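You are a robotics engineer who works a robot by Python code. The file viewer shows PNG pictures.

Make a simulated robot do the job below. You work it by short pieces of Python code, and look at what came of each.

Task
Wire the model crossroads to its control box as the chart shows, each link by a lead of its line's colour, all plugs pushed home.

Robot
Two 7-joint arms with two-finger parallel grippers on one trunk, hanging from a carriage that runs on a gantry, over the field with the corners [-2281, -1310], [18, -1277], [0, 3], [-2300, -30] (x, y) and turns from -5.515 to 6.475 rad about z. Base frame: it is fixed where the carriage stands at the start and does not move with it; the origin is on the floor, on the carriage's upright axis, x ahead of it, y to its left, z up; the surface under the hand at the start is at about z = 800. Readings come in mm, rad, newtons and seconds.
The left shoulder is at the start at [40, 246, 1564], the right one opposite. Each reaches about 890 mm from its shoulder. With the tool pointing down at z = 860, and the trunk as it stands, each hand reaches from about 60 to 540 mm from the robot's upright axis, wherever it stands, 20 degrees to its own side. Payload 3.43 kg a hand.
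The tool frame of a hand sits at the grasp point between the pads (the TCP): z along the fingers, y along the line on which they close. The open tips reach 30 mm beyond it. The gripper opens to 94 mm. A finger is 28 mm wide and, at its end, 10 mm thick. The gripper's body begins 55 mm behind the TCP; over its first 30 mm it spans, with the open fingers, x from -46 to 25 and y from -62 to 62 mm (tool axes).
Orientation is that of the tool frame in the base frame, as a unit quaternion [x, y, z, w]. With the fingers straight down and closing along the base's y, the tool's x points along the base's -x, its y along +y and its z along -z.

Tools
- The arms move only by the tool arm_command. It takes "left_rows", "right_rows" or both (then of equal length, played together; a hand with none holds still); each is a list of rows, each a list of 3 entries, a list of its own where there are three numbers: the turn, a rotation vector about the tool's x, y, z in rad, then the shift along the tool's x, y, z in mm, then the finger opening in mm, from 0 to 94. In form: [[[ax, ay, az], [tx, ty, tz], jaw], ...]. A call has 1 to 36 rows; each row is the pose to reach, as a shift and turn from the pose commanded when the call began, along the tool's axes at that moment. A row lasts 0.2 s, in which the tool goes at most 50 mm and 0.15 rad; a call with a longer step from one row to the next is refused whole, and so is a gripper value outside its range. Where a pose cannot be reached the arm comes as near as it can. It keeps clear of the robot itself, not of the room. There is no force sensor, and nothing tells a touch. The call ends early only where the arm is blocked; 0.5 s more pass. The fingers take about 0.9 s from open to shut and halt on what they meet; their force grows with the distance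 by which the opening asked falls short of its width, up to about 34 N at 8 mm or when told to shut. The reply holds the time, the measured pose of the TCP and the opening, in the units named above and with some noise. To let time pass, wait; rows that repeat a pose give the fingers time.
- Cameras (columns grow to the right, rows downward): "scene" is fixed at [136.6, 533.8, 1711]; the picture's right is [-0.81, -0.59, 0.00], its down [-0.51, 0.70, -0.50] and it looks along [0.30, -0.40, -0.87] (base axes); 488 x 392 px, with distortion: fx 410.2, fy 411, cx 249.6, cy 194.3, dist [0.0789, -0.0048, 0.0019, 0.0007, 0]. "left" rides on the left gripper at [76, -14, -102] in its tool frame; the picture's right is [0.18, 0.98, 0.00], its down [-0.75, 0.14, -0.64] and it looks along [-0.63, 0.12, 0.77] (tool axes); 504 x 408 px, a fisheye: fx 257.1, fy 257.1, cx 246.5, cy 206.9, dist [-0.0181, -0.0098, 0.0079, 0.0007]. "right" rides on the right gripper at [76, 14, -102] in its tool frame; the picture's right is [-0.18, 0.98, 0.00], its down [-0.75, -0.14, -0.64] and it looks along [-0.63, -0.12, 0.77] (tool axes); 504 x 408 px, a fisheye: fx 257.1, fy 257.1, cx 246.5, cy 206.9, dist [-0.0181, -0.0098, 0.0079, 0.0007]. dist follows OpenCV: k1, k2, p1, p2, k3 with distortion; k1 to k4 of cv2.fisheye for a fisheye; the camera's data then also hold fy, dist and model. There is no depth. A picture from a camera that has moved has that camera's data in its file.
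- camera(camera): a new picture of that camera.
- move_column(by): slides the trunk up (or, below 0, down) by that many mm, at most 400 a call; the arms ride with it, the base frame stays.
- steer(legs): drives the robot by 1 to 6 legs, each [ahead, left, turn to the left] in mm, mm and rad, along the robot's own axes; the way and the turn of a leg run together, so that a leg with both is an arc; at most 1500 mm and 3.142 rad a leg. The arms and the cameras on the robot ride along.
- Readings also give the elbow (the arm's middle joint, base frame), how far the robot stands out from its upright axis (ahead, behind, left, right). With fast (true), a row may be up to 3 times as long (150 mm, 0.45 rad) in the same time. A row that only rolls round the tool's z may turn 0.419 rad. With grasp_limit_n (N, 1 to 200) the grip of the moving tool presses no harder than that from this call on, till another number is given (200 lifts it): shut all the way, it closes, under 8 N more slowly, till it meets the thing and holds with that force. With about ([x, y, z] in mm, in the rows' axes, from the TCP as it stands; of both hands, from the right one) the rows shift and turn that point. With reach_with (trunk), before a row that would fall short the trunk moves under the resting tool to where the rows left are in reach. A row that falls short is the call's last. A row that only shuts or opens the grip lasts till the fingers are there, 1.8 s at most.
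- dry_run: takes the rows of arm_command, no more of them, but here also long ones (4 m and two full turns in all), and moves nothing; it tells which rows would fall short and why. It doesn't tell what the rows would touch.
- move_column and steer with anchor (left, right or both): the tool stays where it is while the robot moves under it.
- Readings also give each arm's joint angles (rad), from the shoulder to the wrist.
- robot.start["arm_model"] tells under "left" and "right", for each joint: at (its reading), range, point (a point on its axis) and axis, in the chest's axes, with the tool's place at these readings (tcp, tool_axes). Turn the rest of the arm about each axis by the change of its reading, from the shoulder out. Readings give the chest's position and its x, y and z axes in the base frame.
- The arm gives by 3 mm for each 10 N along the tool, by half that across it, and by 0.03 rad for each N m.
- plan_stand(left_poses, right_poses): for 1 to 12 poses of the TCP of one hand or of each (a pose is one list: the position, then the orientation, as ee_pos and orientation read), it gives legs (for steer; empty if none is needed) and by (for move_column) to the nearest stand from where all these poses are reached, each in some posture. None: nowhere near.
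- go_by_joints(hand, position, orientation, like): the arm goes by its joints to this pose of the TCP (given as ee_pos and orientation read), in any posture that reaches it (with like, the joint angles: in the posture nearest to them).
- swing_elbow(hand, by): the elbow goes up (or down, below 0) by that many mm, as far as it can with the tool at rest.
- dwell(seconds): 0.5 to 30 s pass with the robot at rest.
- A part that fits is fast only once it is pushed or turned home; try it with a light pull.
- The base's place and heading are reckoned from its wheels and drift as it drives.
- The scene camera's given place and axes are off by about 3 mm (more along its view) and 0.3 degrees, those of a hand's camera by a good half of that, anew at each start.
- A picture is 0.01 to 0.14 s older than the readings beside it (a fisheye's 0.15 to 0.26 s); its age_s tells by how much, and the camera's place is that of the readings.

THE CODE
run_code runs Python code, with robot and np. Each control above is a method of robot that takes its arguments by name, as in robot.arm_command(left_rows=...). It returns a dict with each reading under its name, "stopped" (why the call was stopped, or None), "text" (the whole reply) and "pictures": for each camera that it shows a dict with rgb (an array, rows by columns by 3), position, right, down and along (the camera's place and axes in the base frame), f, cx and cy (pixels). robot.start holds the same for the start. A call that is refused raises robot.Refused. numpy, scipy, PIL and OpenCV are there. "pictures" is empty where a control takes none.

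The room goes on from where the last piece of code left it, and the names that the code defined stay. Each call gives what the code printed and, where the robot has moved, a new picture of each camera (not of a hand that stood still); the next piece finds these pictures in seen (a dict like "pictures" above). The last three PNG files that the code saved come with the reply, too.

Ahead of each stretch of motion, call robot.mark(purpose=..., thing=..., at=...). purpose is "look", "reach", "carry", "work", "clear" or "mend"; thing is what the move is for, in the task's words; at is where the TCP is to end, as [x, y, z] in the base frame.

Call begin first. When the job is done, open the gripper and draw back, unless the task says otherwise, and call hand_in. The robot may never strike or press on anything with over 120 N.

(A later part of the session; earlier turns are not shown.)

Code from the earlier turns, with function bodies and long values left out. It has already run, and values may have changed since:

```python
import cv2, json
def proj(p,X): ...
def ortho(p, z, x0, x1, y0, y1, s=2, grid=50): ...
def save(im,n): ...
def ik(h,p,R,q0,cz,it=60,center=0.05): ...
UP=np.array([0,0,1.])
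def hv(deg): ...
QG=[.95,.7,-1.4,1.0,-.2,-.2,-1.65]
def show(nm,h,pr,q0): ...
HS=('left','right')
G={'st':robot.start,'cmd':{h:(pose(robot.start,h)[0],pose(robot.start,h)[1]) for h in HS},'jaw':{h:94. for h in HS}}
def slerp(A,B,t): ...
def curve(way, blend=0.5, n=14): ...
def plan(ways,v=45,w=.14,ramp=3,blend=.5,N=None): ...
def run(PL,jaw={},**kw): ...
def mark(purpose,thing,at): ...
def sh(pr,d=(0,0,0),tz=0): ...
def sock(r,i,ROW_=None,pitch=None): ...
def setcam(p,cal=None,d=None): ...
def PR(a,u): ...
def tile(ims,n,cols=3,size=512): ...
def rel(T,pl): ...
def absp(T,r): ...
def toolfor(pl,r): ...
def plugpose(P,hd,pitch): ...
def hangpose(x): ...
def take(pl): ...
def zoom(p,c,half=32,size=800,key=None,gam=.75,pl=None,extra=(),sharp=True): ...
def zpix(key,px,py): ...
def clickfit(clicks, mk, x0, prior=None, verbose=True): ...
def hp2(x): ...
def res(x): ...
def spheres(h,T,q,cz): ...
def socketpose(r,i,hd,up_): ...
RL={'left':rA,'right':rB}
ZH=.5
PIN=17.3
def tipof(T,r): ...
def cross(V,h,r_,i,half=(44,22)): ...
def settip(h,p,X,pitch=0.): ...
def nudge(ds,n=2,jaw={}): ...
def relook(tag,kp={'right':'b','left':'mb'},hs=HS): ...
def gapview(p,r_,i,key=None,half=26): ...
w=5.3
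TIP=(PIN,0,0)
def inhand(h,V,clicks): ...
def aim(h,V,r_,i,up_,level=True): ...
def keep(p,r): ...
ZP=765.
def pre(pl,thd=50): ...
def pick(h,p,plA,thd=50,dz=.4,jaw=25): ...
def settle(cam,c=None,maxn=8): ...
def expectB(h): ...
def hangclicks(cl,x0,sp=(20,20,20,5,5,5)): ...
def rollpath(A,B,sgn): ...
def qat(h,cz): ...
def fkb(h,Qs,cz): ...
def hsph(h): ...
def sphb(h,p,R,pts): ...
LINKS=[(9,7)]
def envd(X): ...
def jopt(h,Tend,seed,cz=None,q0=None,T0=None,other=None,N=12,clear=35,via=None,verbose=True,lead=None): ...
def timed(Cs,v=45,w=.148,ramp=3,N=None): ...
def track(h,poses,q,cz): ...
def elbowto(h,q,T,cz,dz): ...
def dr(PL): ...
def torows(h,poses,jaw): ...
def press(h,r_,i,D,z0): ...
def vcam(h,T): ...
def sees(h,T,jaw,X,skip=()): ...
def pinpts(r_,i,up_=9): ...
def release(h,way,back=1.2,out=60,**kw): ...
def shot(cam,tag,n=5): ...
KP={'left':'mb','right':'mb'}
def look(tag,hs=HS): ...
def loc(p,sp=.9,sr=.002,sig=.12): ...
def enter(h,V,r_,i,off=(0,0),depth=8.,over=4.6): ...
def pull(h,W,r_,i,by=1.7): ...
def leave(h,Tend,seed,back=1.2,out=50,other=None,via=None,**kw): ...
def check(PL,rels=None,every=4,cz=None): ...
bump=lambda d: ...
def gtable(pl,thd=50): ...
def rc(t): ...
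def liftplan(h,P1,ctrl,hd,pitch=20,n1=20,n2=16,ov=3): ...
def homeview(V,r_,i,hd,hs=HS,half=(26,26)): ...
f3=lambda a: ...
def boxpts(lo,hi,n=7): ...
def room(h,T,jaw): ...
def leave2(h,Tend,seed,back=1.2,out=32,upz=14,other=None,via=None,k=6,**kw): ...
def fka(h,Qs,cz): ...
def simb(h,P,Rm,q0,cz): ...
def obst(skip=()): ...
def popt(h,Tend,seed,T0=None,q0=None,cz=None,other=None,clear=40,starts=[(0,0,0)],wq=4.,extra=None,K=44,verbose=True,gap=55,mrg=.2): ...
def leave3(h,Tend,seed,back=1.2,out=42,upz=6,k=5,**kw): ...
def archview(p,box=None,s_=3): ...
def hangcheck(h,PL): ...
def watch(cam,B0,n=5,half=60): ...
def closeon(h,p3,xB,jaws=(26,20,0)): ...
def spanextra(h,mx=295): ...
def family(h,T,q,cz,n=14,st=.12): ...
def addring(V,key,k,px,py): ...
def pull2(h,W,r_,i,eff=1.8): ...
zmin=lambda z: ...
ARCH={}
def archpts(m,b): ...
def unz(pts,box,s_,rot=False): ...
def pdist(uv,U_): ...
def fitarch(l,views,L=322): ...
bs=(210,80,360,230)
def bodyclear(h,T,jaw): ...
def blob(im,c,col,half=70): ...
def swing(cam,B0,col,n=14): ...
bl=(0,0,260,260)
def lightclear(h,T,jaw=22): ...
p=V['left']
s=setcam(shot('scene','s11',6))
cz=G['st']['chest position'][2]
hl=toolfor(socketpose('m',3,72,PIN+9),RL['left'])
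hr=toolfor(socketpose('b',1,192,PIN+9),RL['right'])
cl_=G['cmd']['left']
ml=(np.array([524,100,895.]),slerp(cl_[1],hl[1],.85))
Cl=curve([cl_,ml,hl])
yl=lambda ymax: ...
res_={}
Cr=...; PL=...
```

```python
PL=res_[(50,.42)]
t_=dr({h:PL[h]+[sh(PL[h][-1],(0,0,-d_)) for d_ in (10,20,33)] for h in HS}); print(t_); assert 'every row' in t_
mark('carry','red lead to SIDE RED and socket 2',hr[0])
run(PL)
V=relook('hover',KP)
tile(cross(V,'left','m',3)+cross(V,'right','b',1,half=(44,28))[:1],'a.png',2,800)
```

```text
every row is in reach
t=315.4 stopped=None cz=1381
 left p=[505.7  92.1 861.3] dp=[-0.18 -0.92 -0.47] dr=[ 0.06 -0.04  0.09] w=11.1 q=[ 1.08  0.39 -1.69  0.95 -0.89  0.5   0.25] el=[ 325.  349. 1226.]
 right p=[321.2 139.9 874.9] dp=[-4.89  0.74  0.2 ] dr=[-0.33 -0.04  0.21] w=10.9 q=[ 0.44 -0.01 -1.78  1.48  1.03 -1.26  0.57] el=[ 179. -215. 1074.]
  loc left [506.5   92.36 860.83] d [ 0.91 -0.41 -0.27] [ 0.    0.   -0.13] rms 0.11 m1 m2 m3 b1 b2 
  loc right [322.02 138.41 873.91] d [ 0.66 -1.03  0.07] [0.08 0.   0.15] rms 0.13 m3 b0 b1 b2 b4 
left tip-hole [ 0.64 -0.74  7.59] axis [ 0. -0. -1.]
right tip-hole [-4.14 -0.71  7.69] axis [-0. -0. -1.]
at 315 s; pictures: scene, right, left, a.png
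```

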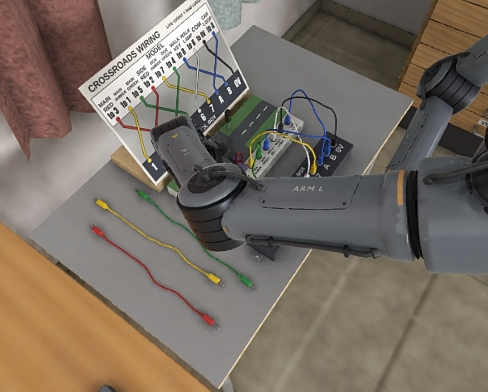

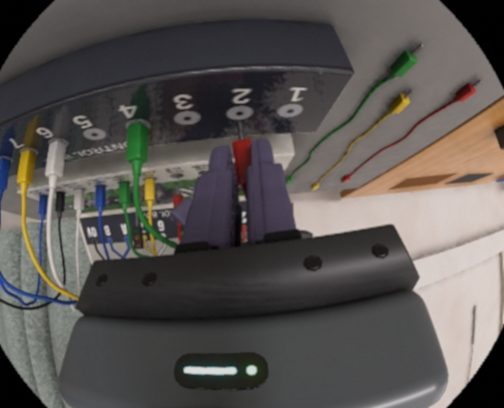

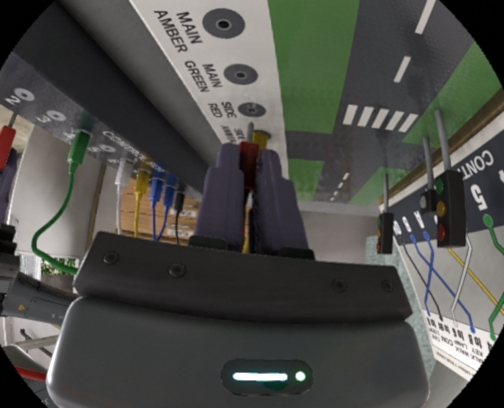

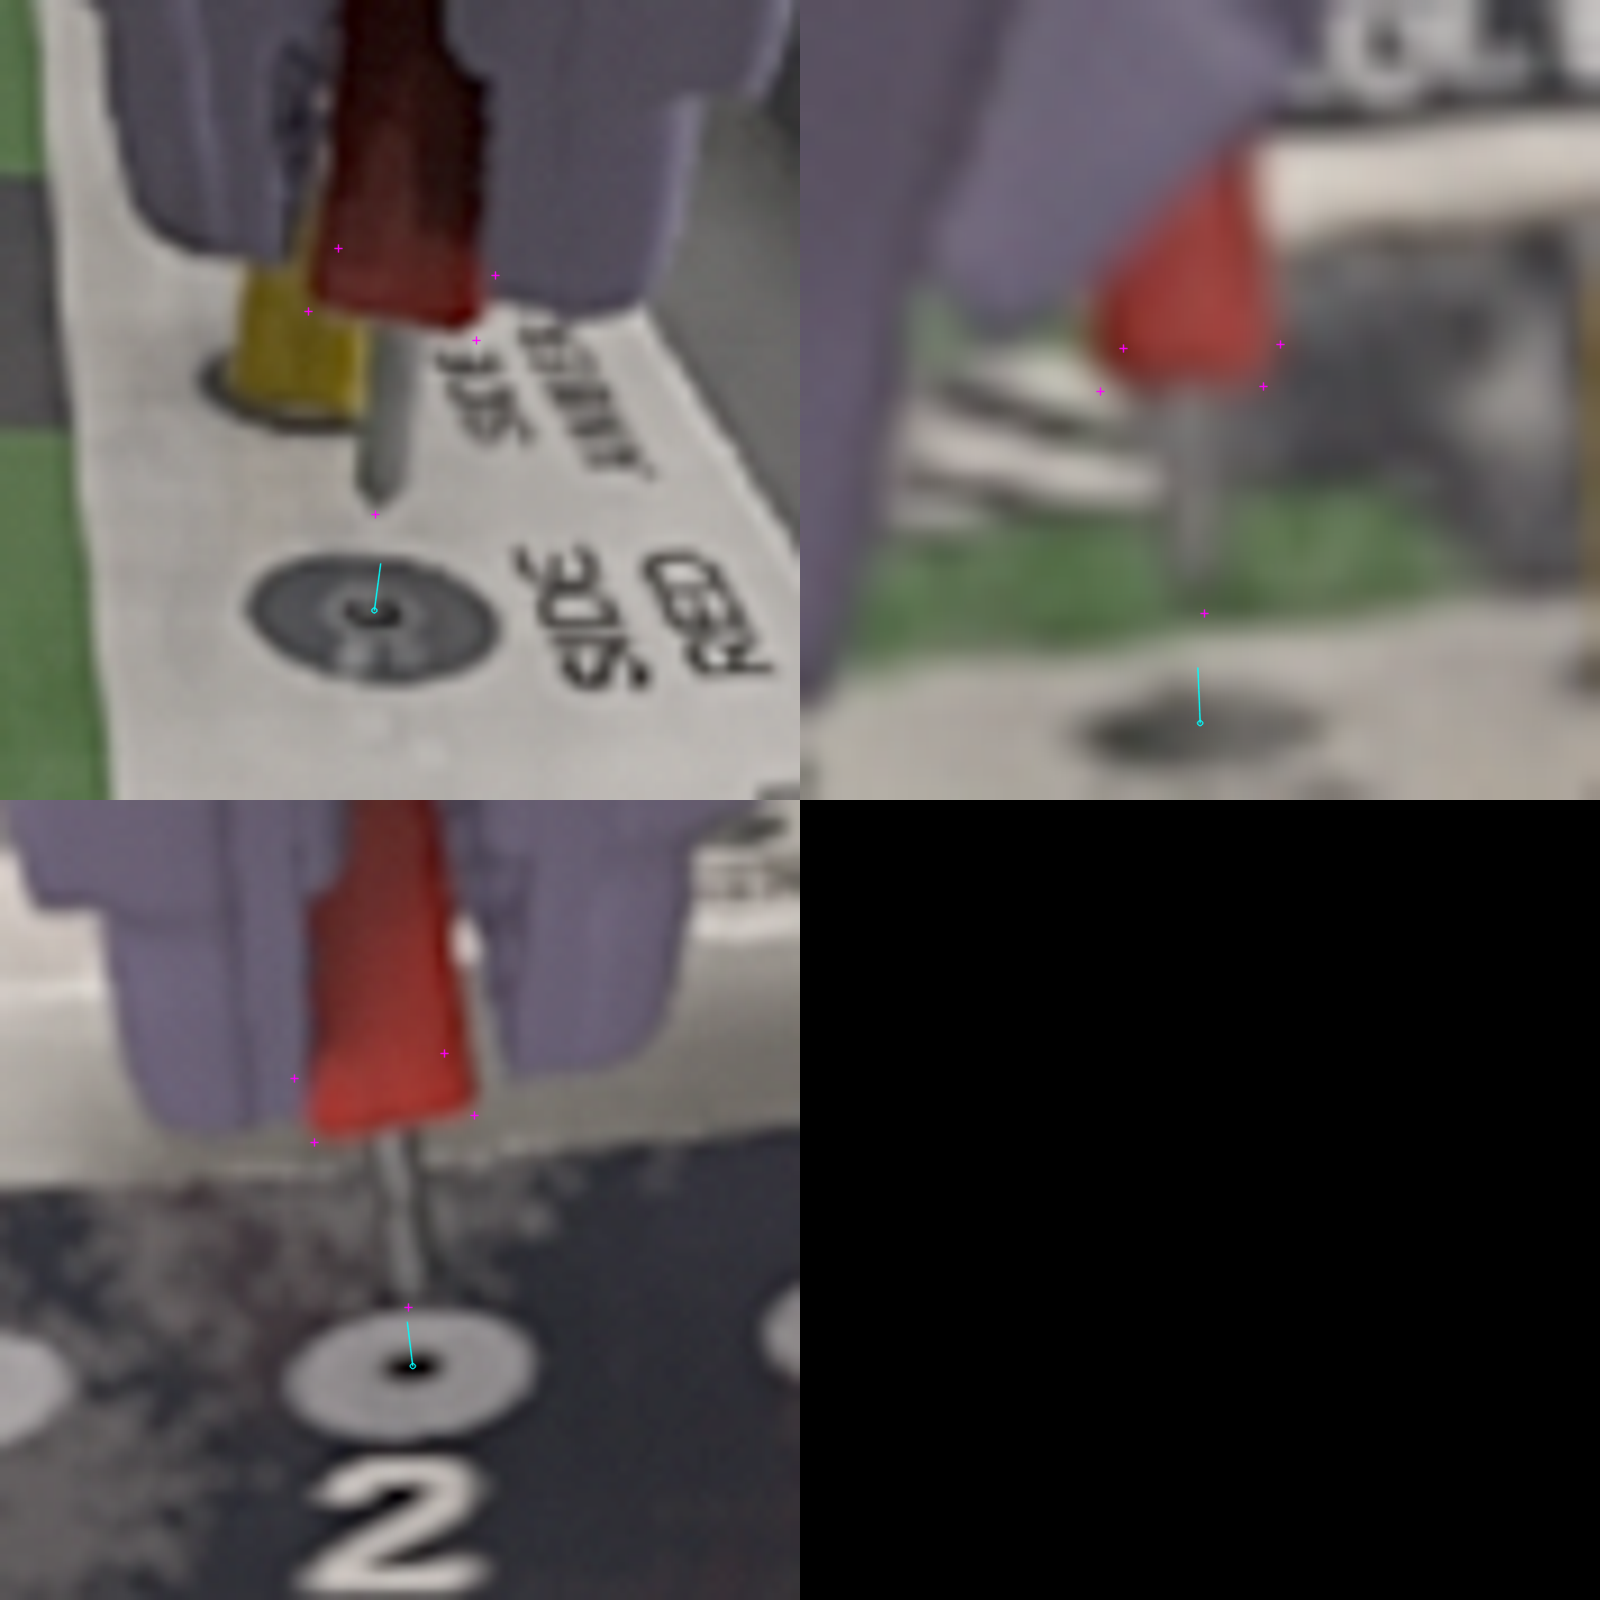

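```python
pl=absp(V['right']['T'],RL['right']); S_=sock('b',1)+UP*ZH
tile([zoom(V['left'],proj(V['left'],pl[0]+pl[1][:,0]*8)[0]+[8,0],30,key=('right','left'),pl=pl,extra=[S_,[S_,S_+UP*4]],gam=.6)],'a.png',1,800)
```

```text
at 315 s; pictures: a.png
```

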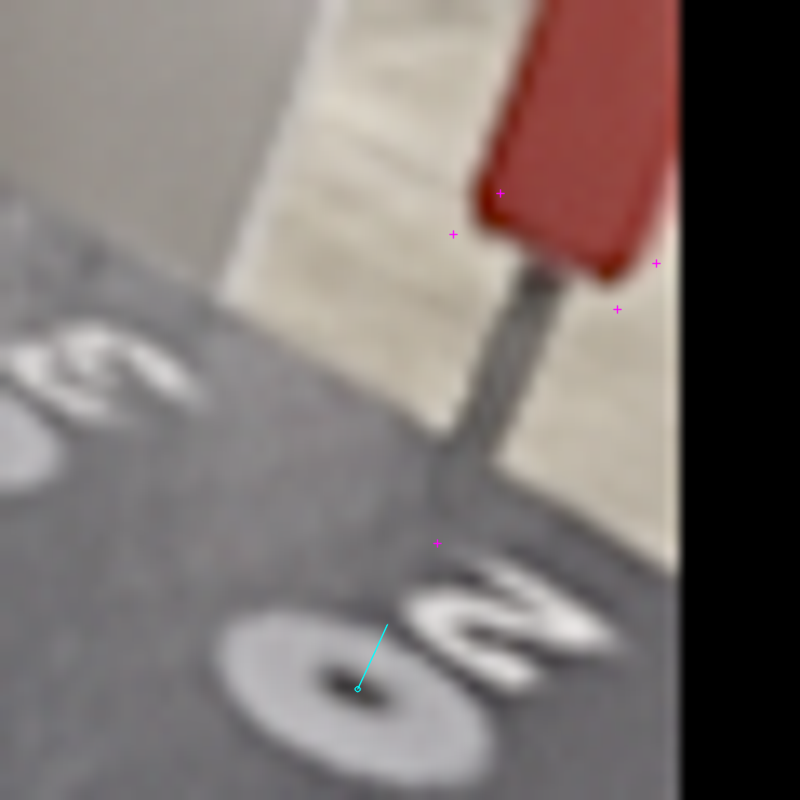

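```python
inhand('left',V,[('left',376,509,TIP),('left',308,304,(0,-w,w)),('left',477,334,(0,w,w)),('right',1197,610,TIP),('right',1100,390,(0,w,w)),('right',1260,384,(0,w,-w)),('right',1193,500,(9,0,0))])
inhand('right',V,[('right',412,1300,TIP),('right',313,1143,(0,-w,w)),('right',480,1108,(0,w,w)),('left',466,222,(0,w,-w)),('left',622,292,(0,-w,-w)),('left',443,524,TIP),('left',474,448,(12.5,0,0))])
Tl=aim('left',V,'m',3,3,level=False); Tr=aim('right',V,'b',1,3,level=False)
mark('work','red plugs into SIDE RED and socket 2',Tr[0]-UP*20)
run(plan({'left':[Tl],'right':[Tr]},v=6,w=.03,ramp=1.5))
V=relook('near',KP)
tile(cross(V,'left','m',3)+cross(V,'right','b',1,half=(44,32)),'a.png',2,800)
```

```text
clicks [-0.14 -0.07 -0.3   0.22 -0.56 -0.14] sd [0.18 0.22 0.29 1.6  1.23 0.72] 
  res [ 0.  -0.3 -0.5 -0.2  0.3  0.  -0.2  0.1 -0.1  0.3  0.1  0.1 -0.1  0.5]
left front [ 8.29 -0.07 40.33] tip [19.54 -0.03 53.47] angle 40.6
 clicks [ 0.18 -0.05 -1.   -0.67  0.58  0.62] sd [0.28 0.19 0.23 1.61 1.24 0.74] 
  res [ 0.  -0.3 -0.7  0.5  0.8 -0.2  0.1  0.3 -0.   0.1  0.2 -0.3 -0.1 -0. ]
right front [ 5.71 -0.05 45.59] tip [16.66 -0.22 58.98] angle 39.3
left move [-0.69  0.49 -4.91] [0. 0. 0.]
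right move [ 4.68  1.07 -5.34] [0. 0. 0.]
t=316.2 stopped=None cz=1381
 left p=[505.9  92.3 857.8] dp=[ 0.71 -1.21  0.95] dr=[-0.02 -0.04  0.27] w=11.1 q=[ 1.08  0.39 -1.7   0.94 -0.89  0.5   0.24] el=[ 324.  346. 1226.]
 right p=[326.3 137.7 869.9] dp=[-4.47 -2.52  0.54] dr=[-0.33 -0.04  0.21] w=10.9 q=[ 0.43 -0.   -1.75  1.47  0.99 -1.24  0.58] el=[ 174. -217. 1070.]
  loc left [505.27  92.93 857.1 ] d [-0.07 -0.52 -0.37] [ 0.08  0.14 -0.09] rms 0.12 m1 m2 m3 b1 b2 
  loc right [327.2  137.95 870.12] d [0.57 0.34 0.45] [ 0.07 -0.05  0.09] rms 0.10 m3 b0 b1 b2 b4 
left tip-hole [-0.59  0.07  4.19] axis [ 0.    0.01 -1.  ]
right tip-hole [ 0.44 -1.61  4.52] axis [ 0.01 -0.01 -1.  ]
at 316 s; pictures: scene, right, left, a.png
```

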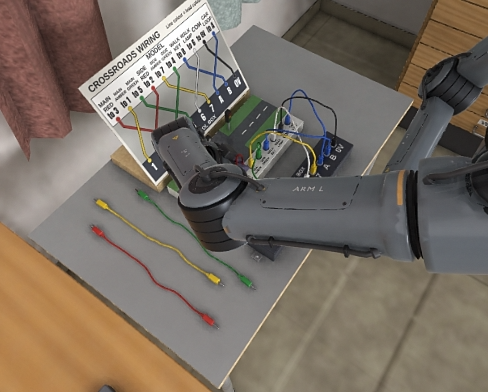

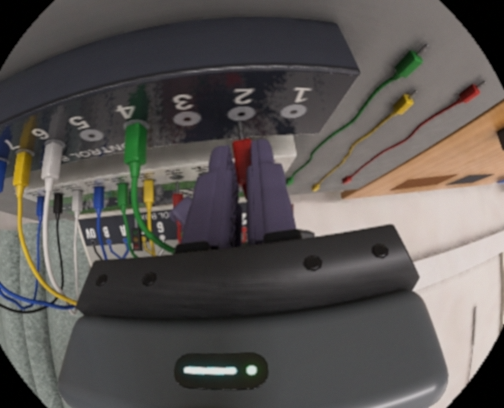

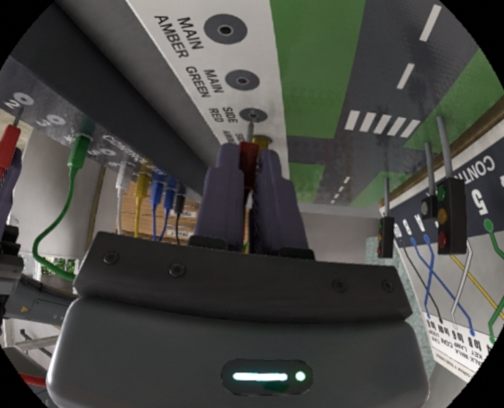

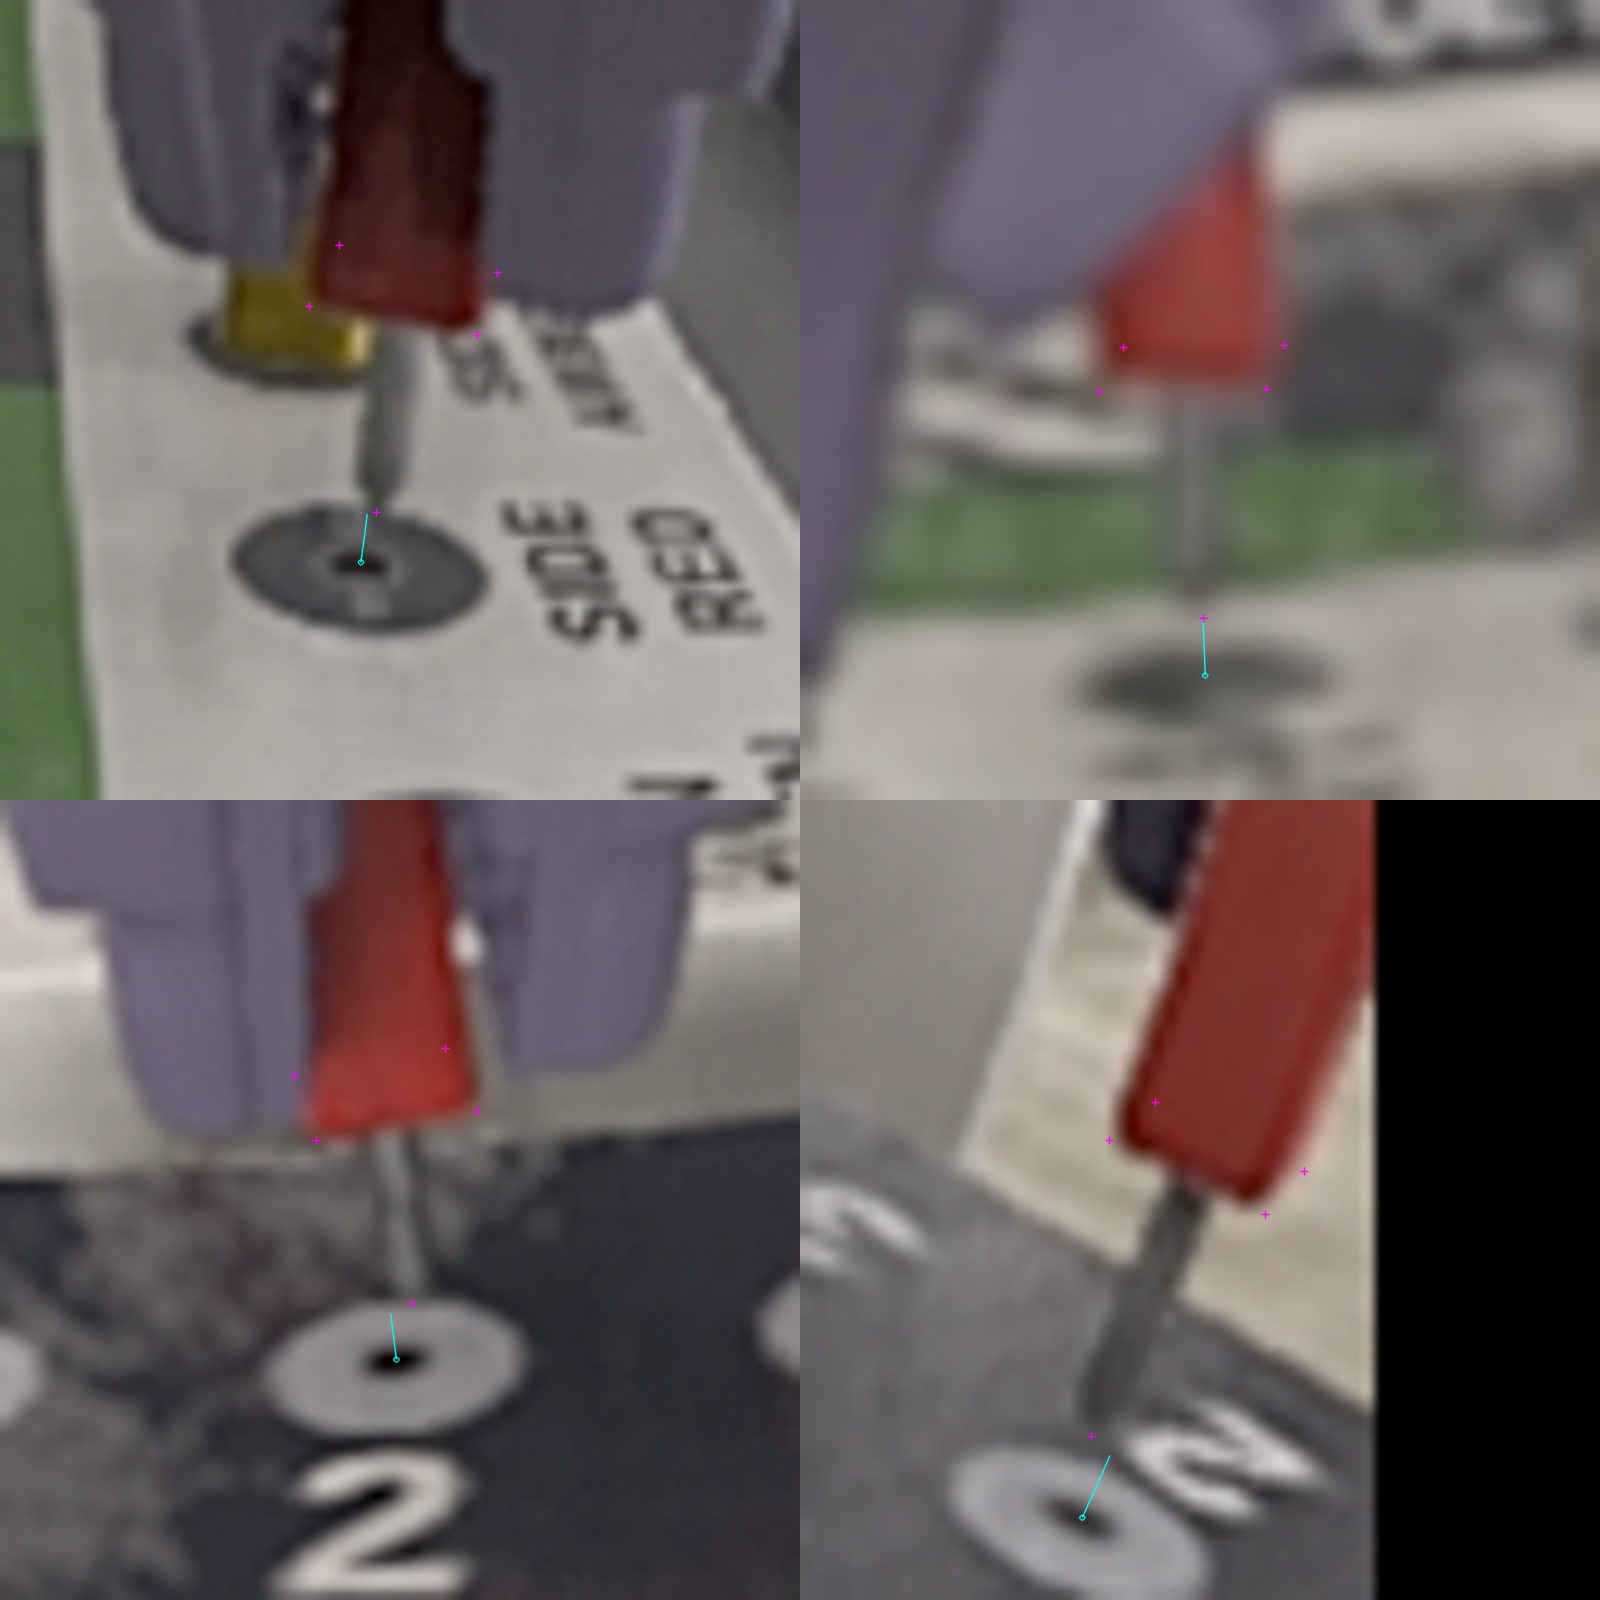

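```python
Wr=enter('right',V,'b',1,off=(-.1,.35),over=6.)
if Wr:
    tile(homeview(Wr,'b',1,192,half=(30,34)),'b.png',2,600)
```

```text
t=317.4 stopped=None cz=1381
 left p=[505.7  92.1 856.3] dp=[ 0.51 -1.41 -0.55] dr=[-0.02 -0.04  0.27] w=11.1 q=[ 1.08  0.39 -1.7   0.94 -0.89  0.5   0.24] el=[ 324.  346. 1226.]
 right p=[326.7 140.6 856.6] dp=[-3.74 -0.88 -0.24] dr=[-0.19 -0.03  0.14] w=10.9 q=[ 0.39 -0.01 -1.72  1.43  0.95 -1.19  0.61] el=[ 164. -213. 1064.]
lag after entering -0.8
t=318.5 stopped=None cz=1382
 left p=[505.8  90.8 857.5] dp=[ 0.61 -2.71  0.65] dr=[-0.02 -0.1   0.12] w=11.1 q=[ 1.08  0.39 -1.7   0.93 -0.89  0.5   0.24] el=[ 322.  347. 1224.]
 right p=[327.3 140.4 848.2] dp=[-3.14 -1.08  6.56] dr=[ 0.13 -0.61  0.11] w=10.9 q=[ 0.38 -0.01 -1.72  1.4   0.94 -1.16  0.62] el=[ 162. -210. 1062.]
  loc left [505.85  92.21 857.21] d [ 0.15  1.01 -0.81] [ 0.1   0.1  -0.16] rms 0.10 m1 m2 m3 b2 
  loc right [326.93 139.84 848.25] d [-0.21 -1.13  0.53] [-0.1  -0.    0.02] rms 0.03 b0 b4 
pressed: tip [  0.78   0.45 -17.07] give 5.8
at 319 s; pictures: scene, right, b.png
```

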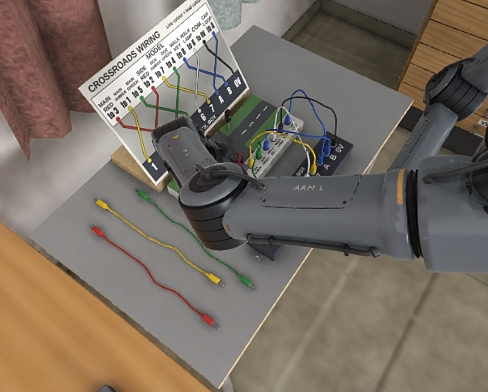

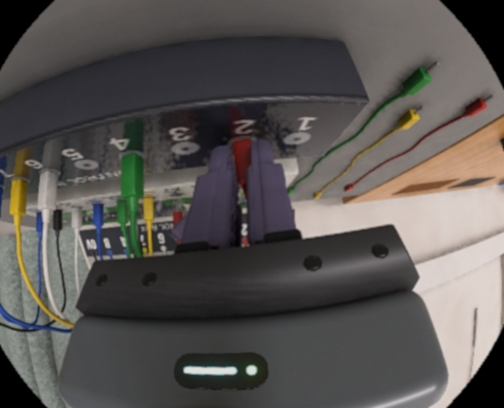

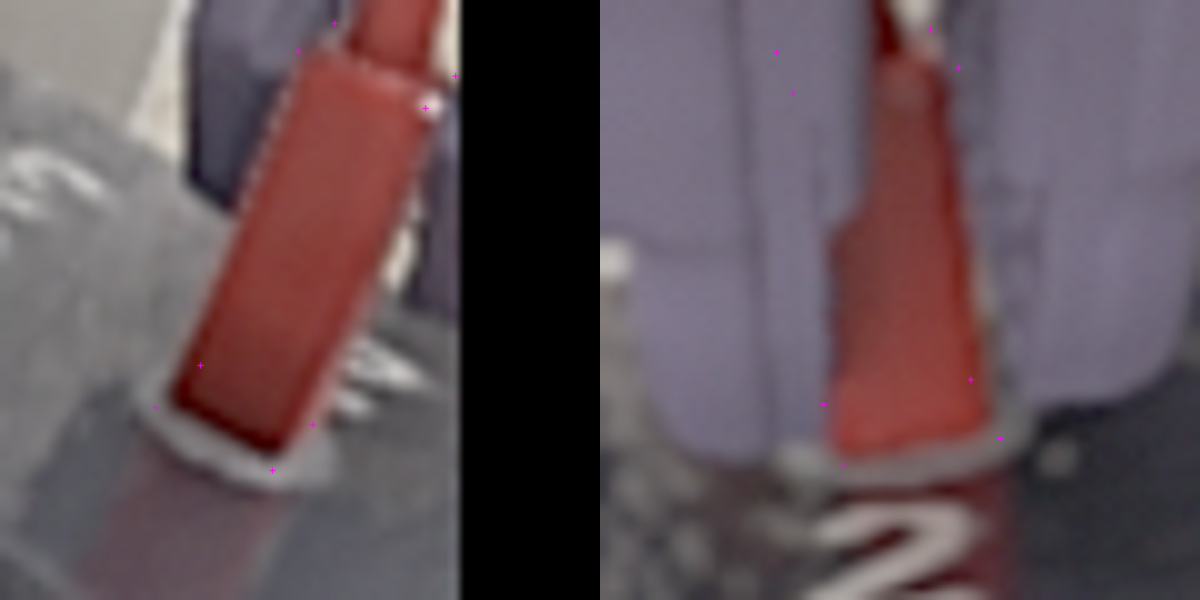

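```python
Wr2=press('right','b',1,1.5,G['z0'])
ims=homeview(Wr,'b',1,192,half=(30,34))+homeview(Wr2,'b',1,192,half=(30,34))
U=pull2('right',Wr2,'b',1,eff=1.7)
tile(ims+homeview(U,'b',1,192,half=(30,34)),'b.png',2,500)
V=U; tile(cross(V,'left','m',3),'c.png',2,600)
```

```text
t=319.6 stopped=None cz=1381
 left p=[505.6  91.1 857.3] dp=[ 0.41 -2.41  0.45] dr=[-0.02 -0.04  0.27] w=11.1 q=[ 1.08  0.39 -1.7   0.94 -0.89  0.5   0.24] el=[ 322.  347. 1224.]
 right p=[327.5 140.5 848. ] dp=[-2.94 -0.98  7.86] dr=[ 0.21 -0.61 -0.1 ] w=10.9 q=[ 0.38 -0.01 -1.72  1.4   0.94 -1.15  0.62] el=[ 162. -211. 1065.]
  loc left [506.13  92.09 857.18] d [ 0.62  0.64 -0.68] [ 0.1   0.07 -0.18] rms 0.12 m1 m2 m3 b2 
  loc right [326.85 139.86 848.2 ] d [-0.65 -0.25  0.02] [-0.03  0.01  0.1 ] rms 0.12 b0 b2 b4 
pressed: tip [  0.91   0.64 -17.  ] give 7.4
t=320.4 stopped=None cz=1381
 left p=[505.9  91.8 857.8] dp=[ 0.71 -1.71  0.95] dr=[-0.02 -0.04  0.27] w=11.1 q=[ 1.08  0.39 -1.69  0.94 -0.89  0.5   0.24] el=[ 326.  346. 1222.]
 right p=[326.9 138.  849.7] dp=[-3.54 -3.48  0.  ] dr=[-0.03  0.21  0.33] w=10.9 q=[ 0.37 -0.01 -1.7   1.41  0.92 -1.16  0.61] el=[ 161. -213. 1063.]
  loc left [505.78  92.9  857.12] d [-0.13 -0.07 -0.25] [ 0.1   0.08 -0.19] rms 0.11 m1 m2 m3 b2 
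  loc right [327.7  139.86 848.53] d [ 0.21  1.32 -0.45] [0.16 0.   0.  ] rms 0.06 b0 b2 b4 
rose by [0.86 0.   0.32] reading 1.7 lag 0.0
left tip-hole [-0.04  0.06  4.2 ] axis [ 0.01  0.01 -1.  ]
at 320 s; pictures: scene, a.png, b.png, c.png
```

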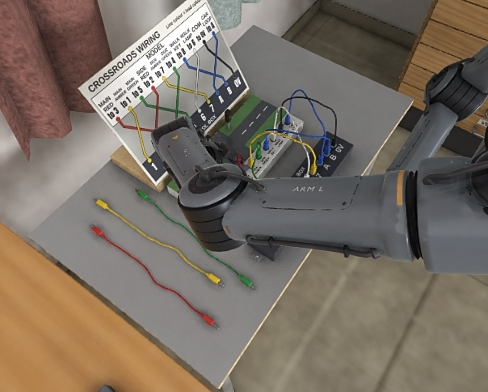

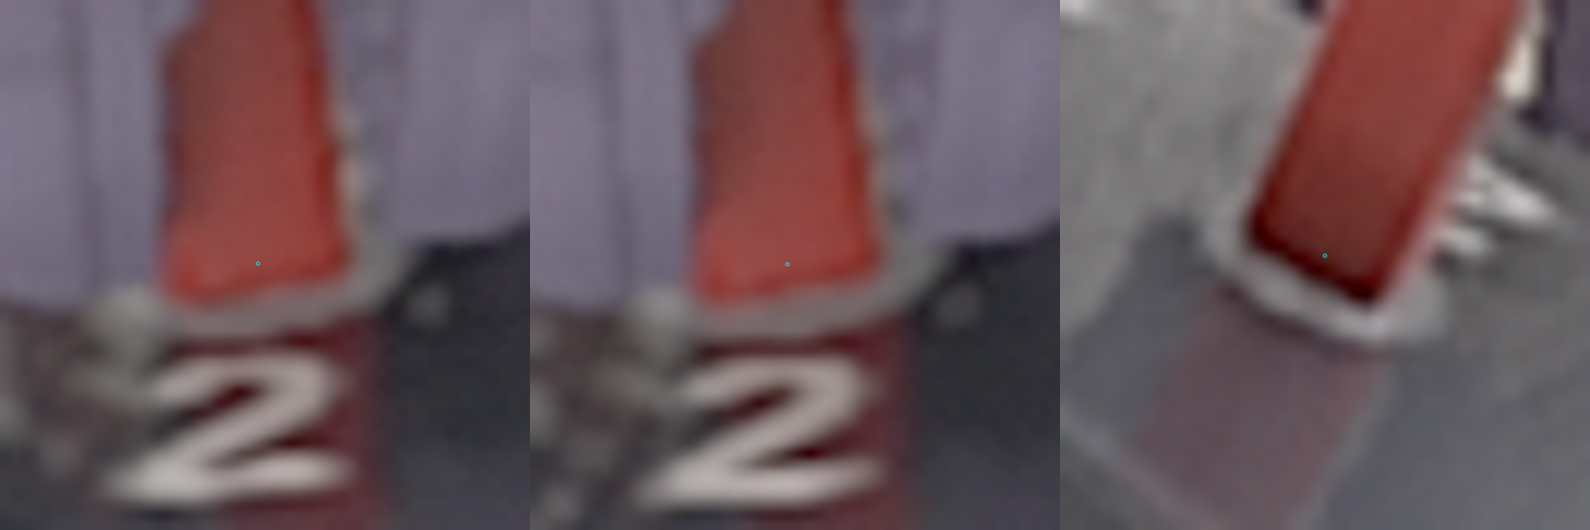

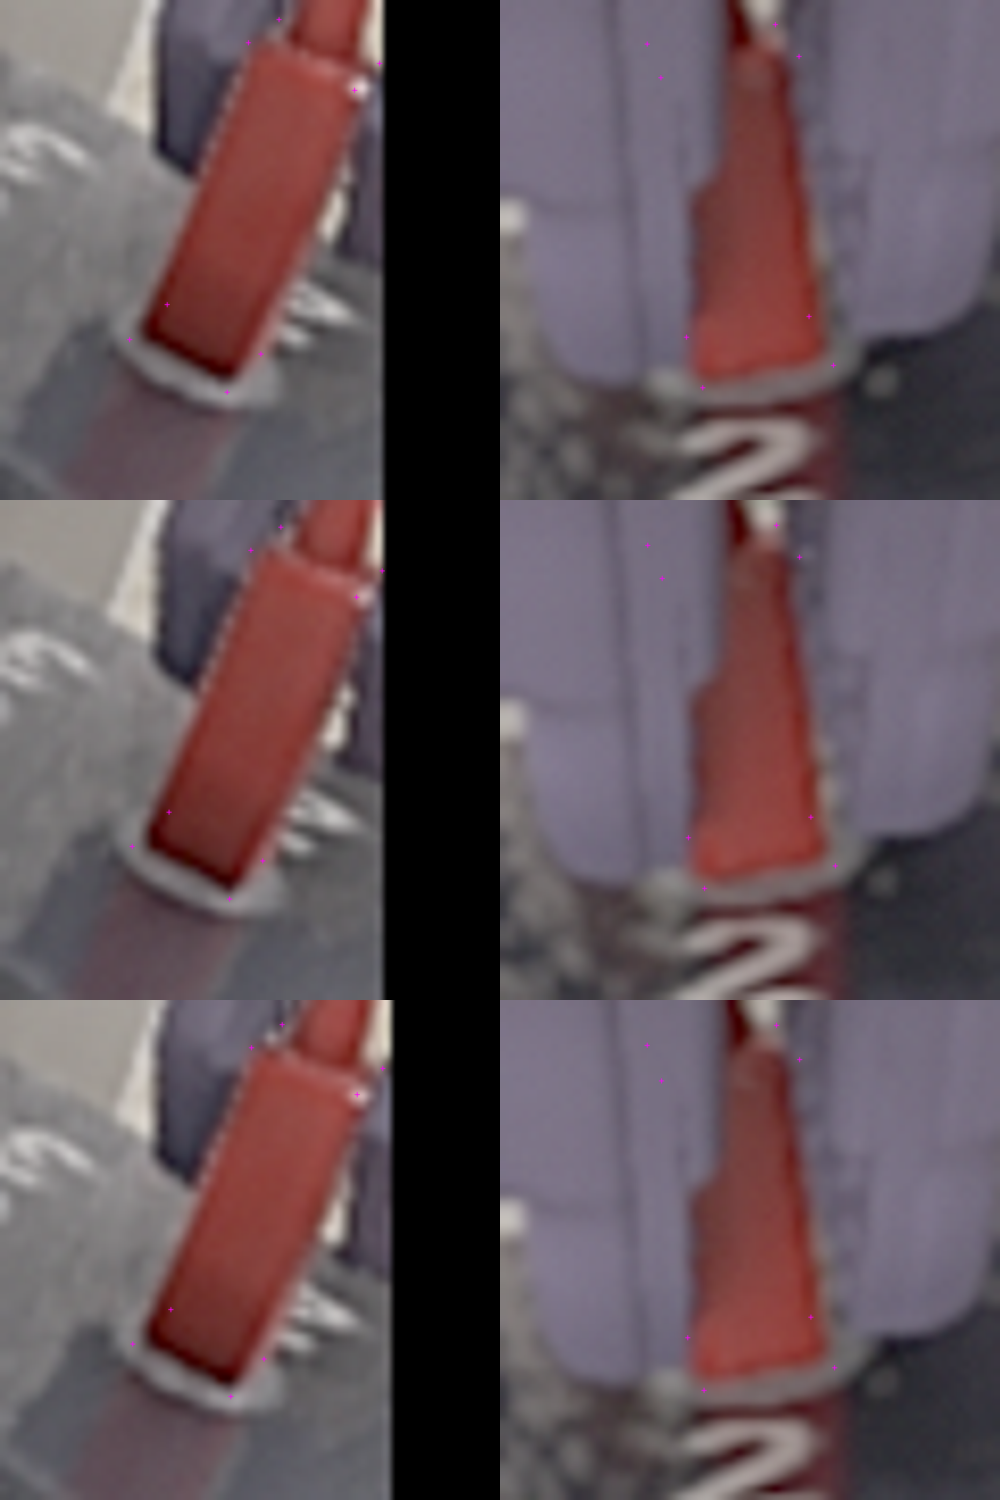

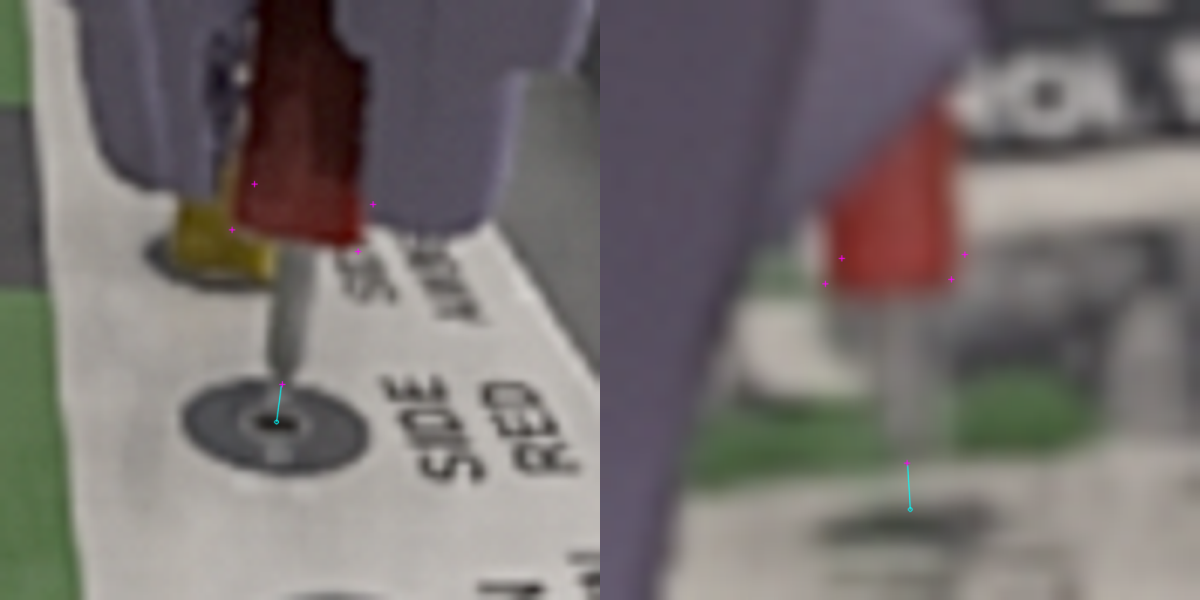

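```python
mark('work','red plug into SIDE RED',G['cmd']['left'][0]-UP*20)
W=enter('left',V,'m',3,off=(0,0),over=6.2)
if W:
    tile(homeview(W,'m',3,72,half=(34,22)),'b.png',2,600)
    if tipof(W['left']['T'],RL['left'])[2]-sock('m',3)[2]-ZH<-16.5:
        U=pull('left',W,'m',3,by=1.9)
```

```text
t=321.5 stopped=None cz=1381
 left p=[506.5  91.6 846.3] dp=[ 1.27 -1.86  1.65] dr=[-0.    0.05  0.06] w=11.1 q=[ 1.07  0.36 -1.71  0.88 -0.88  0.52  0.22] el=[ 326.  337. 1220.]
 right p=[326.9 138.2 849.8] dp=[-3.54 -3.28  0.1 ] dr=[-0.17  0.23  0.03] w=10.9 q=[ 0.37 -0.01 -1.7   1.4   0.92 -1.17  0.61] el=[ 156. -210. 1061.]
lag after entering 1.3
t=322.8 stopped=None cz=1381
 left p=[505.7  93.4 836.2] dp=[ 0.47 -0.06  6.95] dr=[-0.85  0.47 -0.14] w=11.1 q=[ 1.05  0.32 -1.74  0.8  -0.87  0.58  0.2 ] el=[ 328.  323. 1212.]
 right p=[326.9 138.2 849.8] dp=[-3.54 -3.28  0.1 ] dr=[-0.2   0.08  0.14] w=10.9 q=[ 0.37 -0.01 -1.7   1.4   0.92 -1.17  0.62] el=[ 159. -212. 1065.]
  loc left [505.89  92.52 835.12] d [ 0.27 -1.02 -0.66] [ 0.06 -0.    0.07] rms 0.09 m1 m2 
  loc right [328.   140.18 848.65] d [ 0.11  0.71 -0.49] [-0.02  0.    0.03] rms 0.01 b0 b4 
pressed: tip [ -0.38  -0.99 -17.51] give 6.3
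t=323.7 stopped=None cz=1382
 left p=[505.4  92.  836.9] dp=[ 0.17 -1.46 -0.6 ] dr=[ 0.05 -0.31  0.28] w=11.1 q=[ 1.05  0.34 -1.72  0.84 -0.87  0.53  0.21] el=[ 325.  329. 1211.]
 right p=[326.9 138.1 849.8] dp=[-3.54 -3.38  0.1 ] dr=[-0.09  0.09  0.18] w=10.9 q=[ 0.37 -0.01 -1.7   1.41  0.92 -1.17  0.61] el=[ 159. -211. 1064.]
  loc left [505.34  92.11 835.42] d [ 0.42 -0.56 -0.81] [ 0.02 -0.01  0.  ] rms 0.03 m1 m2 
  loc right [327.86 140.07 848.7 ] d [-0.07  0.7  -0.46] [-0.05  0.    0.04] rms 0.02 b0 b4 
rose by [-0.55 -0.41  0.3 ] reading 0.7
at 324 s; pictures: scene, left, b.png, a.png
```

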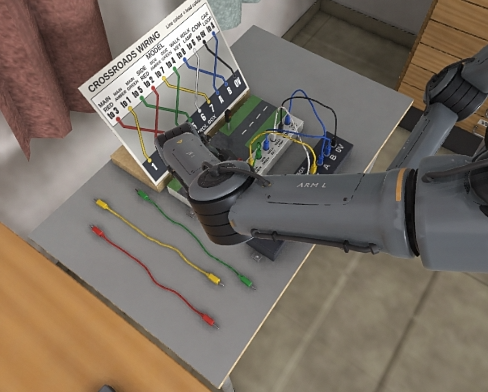

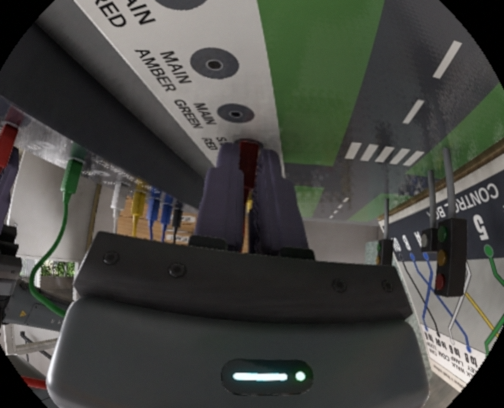

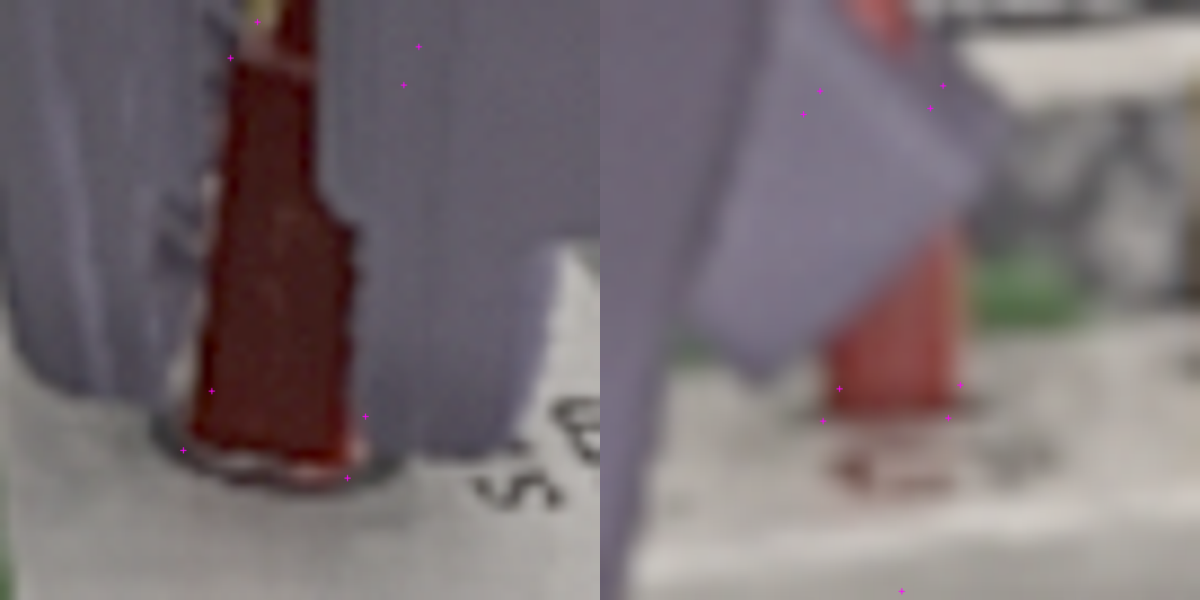

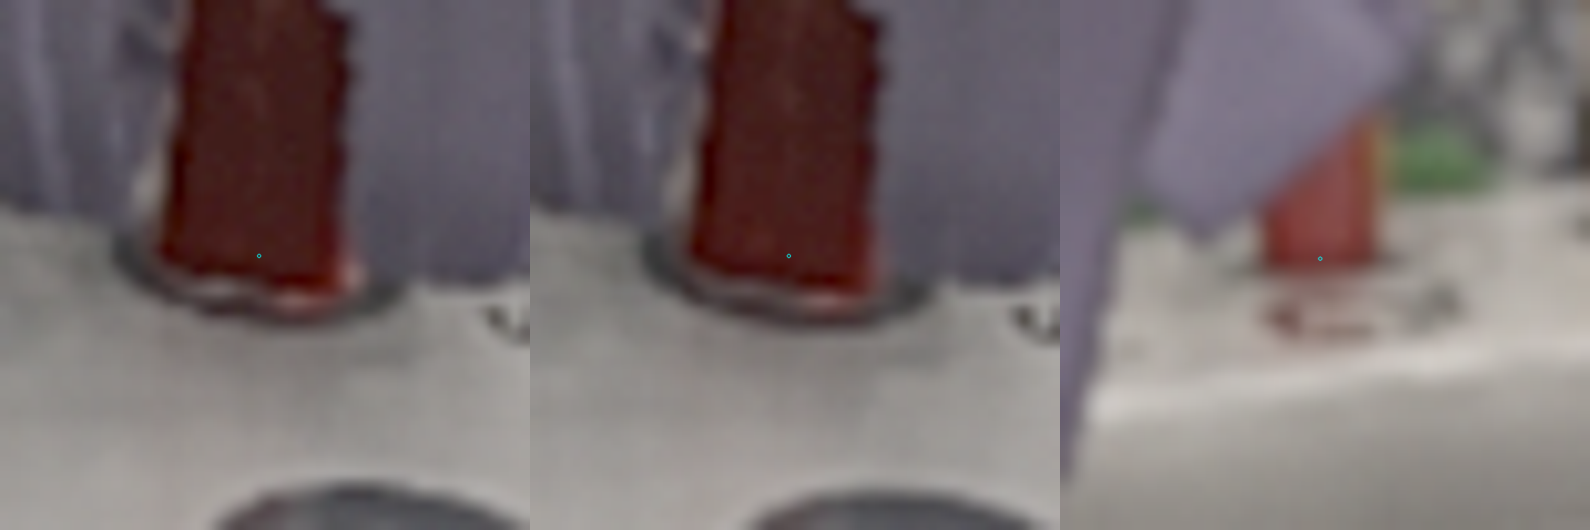

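```python
LINKS.append((3,1))
C_=ARCH[(5,3)].copy(); C_[:,1]+=72; ARCH[(3,1)]=C_
s=setcam(shot('scene','s12',8)); save(ortho(s,765,280,880,180,520,s=1.8),'a.png')
rA=rel(gtable((np.array([700,260,ZP]),PR(hv(0),UP)),50),(np.array([700,260,ZP]),PR(hv(0),UP)))
for cz_ in (1381,1330):
  for B_ in [(490,200,985),(500,240,925),(480,170,1000)]:
    A_=np.array(B_)+85*hv(-30)+351*UP; TA=toolfor(plugpose(A_,-30,20),rA); TB=take(hangpose(np.r_[B_,0,0,240]))
    a=ik('left',*TA,[1.54,1.15,-1.54,2.34,-.44,-.61,-1.32],cz_,center=.02); b=ik('right',*TB,[.33,-.07,-.64,1.47,-.7,-.99,.37],cz_,center=.02)
    print(cz_,B_,a[0].round(2),round(a[1],1),round(a[2],2),'|',b[0].round(2),round(b[1],1),round(b[2],2),bodyclear('right',TB,40))
```

```text
1381 (490, 200, 985) [ 1.59  1.24 -1.33  2.32 -0.67 -0.42 -1.19] 0.0 0.19 | [ 0.53 -0.1  -0.75  1.46 -0.89 -1.    0.74] 0.0 0.31 {'fingers': 85, 'body': 126, 'rear': 126, 'cam': 90}
1381 (500, 240, 925) [ 1.41  1.36 -1.39  2.28 -0.41 -0.37 -1.44] 0.0 0.24 | [ 0.58 -0.14 -0.91  1.21 -0.61 -0.83  0.59] 0.0 0.26 {'fingers': 63, 'body': 76, 'rear': 95, 'cam': 51}
1381 (480, 170, 1000) [ 1.66  1.15 -1.32  2.34 -0.77 -0.48 -1.06] 0.0 0.17 | [ 0.48 -0.07 -0.66  1.58 -1.06 -1.05  0.82] 0.0 0.33 {'fingers': 95, 'body': 122, 'rear': 128, 'cam': 92}
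1330 (490, 200, 985) [ 1.73  1.2  -1.29  2.28 -0.81 -0.34 -1.07] 0.0 0.23 | [ 0.56 -0.17 -0.64  1.5  -1.12 -1.1   0.89] 0.0 0.23 {'fingers': 85, 'body': 126, 'rear': 126, 'cam': 90}
1330 (500, 240, 925) [ 1.55  1.34 -1.34  2.27 -0.58 -0.32 -1.3 ] 0.0 0.24 | [ 0.61 -0.16 -0.84  1.3  -0.77 -0.93  0.7 ] 0.0 0.24 {'fingers': 63, 'body': 76, 'rear': 95, 'cam': 51}
1330 (480, 170, 1000) [ 1.8   1.11 -1.3   2.3  -0.9  -0.38 -0.95] 0.0 0.21 | [ 0.43 -0.29 -0.4   1.6  -1.34 -1.28  0.84] 0.0 0.11 {'fingers': 95, 'body': 122, 'rear': 128, 'cam': 92}
at 324 s; pictures: a.png
```

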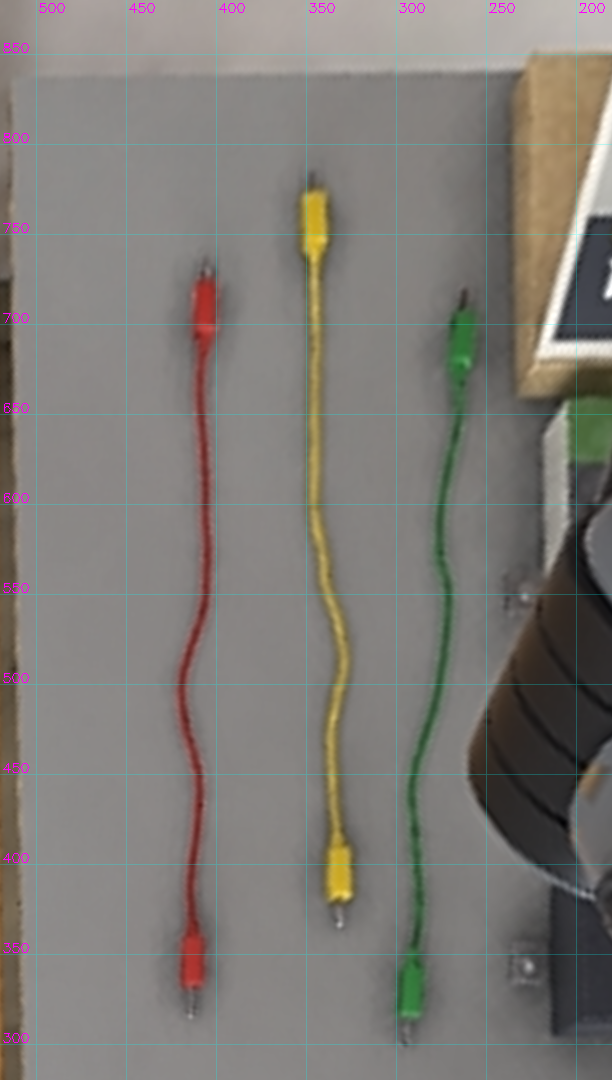

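```python
s=setcam(shot('scene','now'))
save(cv2.resize(s['rgb'],None,fx=3,fy=3,interpolation=cv2.INTER_CUBIC),'a.png')
cz=G['st']['chest position'][2]
plA=(np.array([706,262,ZP]),PR(hv(-4.5),UP)); a=plA[1][:,0]
for hd in (-4.5,-9,-13):
  for thd in (46,50):
    ctr=plA[0]-14*a; plG=(ctr+14*hv(hd),PR(hv(hd),UP)); T=gtable(plG,thd); print(hd,thd,end=' '); room('left',T,22)
    show('g','left',T,QG)
print(QG)
```

```text
-4.5 46 fingers: chart 3 foot 9 model 26 table 2.8 | body: chart 47 foot 52 model -2 table 37.6 | rear: chart 73 foot 81 model 19 table 58.5 | cam: chart 59 foot 99 model 101 table 129.8
g                      left [ 0.78  0.43 -1.45  0.75 -0.04 -0.26 -1.72] err 0.0 margin 0.71 [ 269.  358. 1156.] [671. 265. 792.]
-4.5 50 fingers: chart 3 foot 9 model 26 table 2.9 | body: chart 49 foot 52 model -5 table 31.7 | rear: chart 77 foot 82 model 11 table 51.0 | cam: chart 66 foot 98 model 99 table 127.2
g                      left [ 0.75  0.42 -1.46  0.74  0.07 -0.25 -1.74] err 0.0 margin 0.70 [ 263.  357. 1149.] [670. 265. 791.]
-9 46 fingers: chart 4 foot 10 model 29 table 2.8 | body: chart 49 foot 54 model 2 table 37.6 | rear: chart 75 foot 84 model 22 table 58.5 | cam: chart 60 foot 100 model 103 table 129.8
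g                      left [ 0.79  0.44 -1.47  0.73 -0.05 -0.18 -1.76] err 0.0 margin 0.69 [ 271.  361. 1159.] [671. 266. 792.]
-9 50 fingers: chart 4 foot 11 model 29 table 2.9 | body: chart 51 foot 54 model 2 table 31.7 | rear: chart 79 foot 84 model 17 table 51.0 | cam: chart 67 foot 100 model 101 table 127.2
g                      left [ 0.76  0.43 -1.48  0.72  0.05 -0.16 -1.77] err 0.0 margin 0.69 [ 264.  360. 1152.] [670. 267. 791.]
-13 46 fingers: chart 5 foot 11 model 31 table 2.8 | body: chart 51 foot 56 model 9 table 37.6 | rear: chart 77 foot 86 model 28 table 58.5 | cam: chart 60 foot 101 model 104 table 129.8
g                      left [ 0.81  0.44 -1.49  0.7  -0.06 -0.1  -1.79] err 0.0 margin 0.67 [ 272.  362. 1162.] [671. 268. 792.]
-13 50 fingers: chart 5 foot 12 model 31 table 2.9 | body: chart 53 foot 56 model 8 table 31.7 | rear: chart 81 foot 86 model 24 table 51.0 | cam: chart 68 foot 101 model 103 table 127.2
g                      left [ 0.77  0.44 -1.49  0.7   0.04 -0.08 -1.8 ] err 0.0 margin 0.66 [ 266.  362. 1154.] [670. 268. 791.]
[0.95, 0.7, -1.4, 1.0, -0.2, -0.2, -1.65]
at 324 s; pictures: a.png
```

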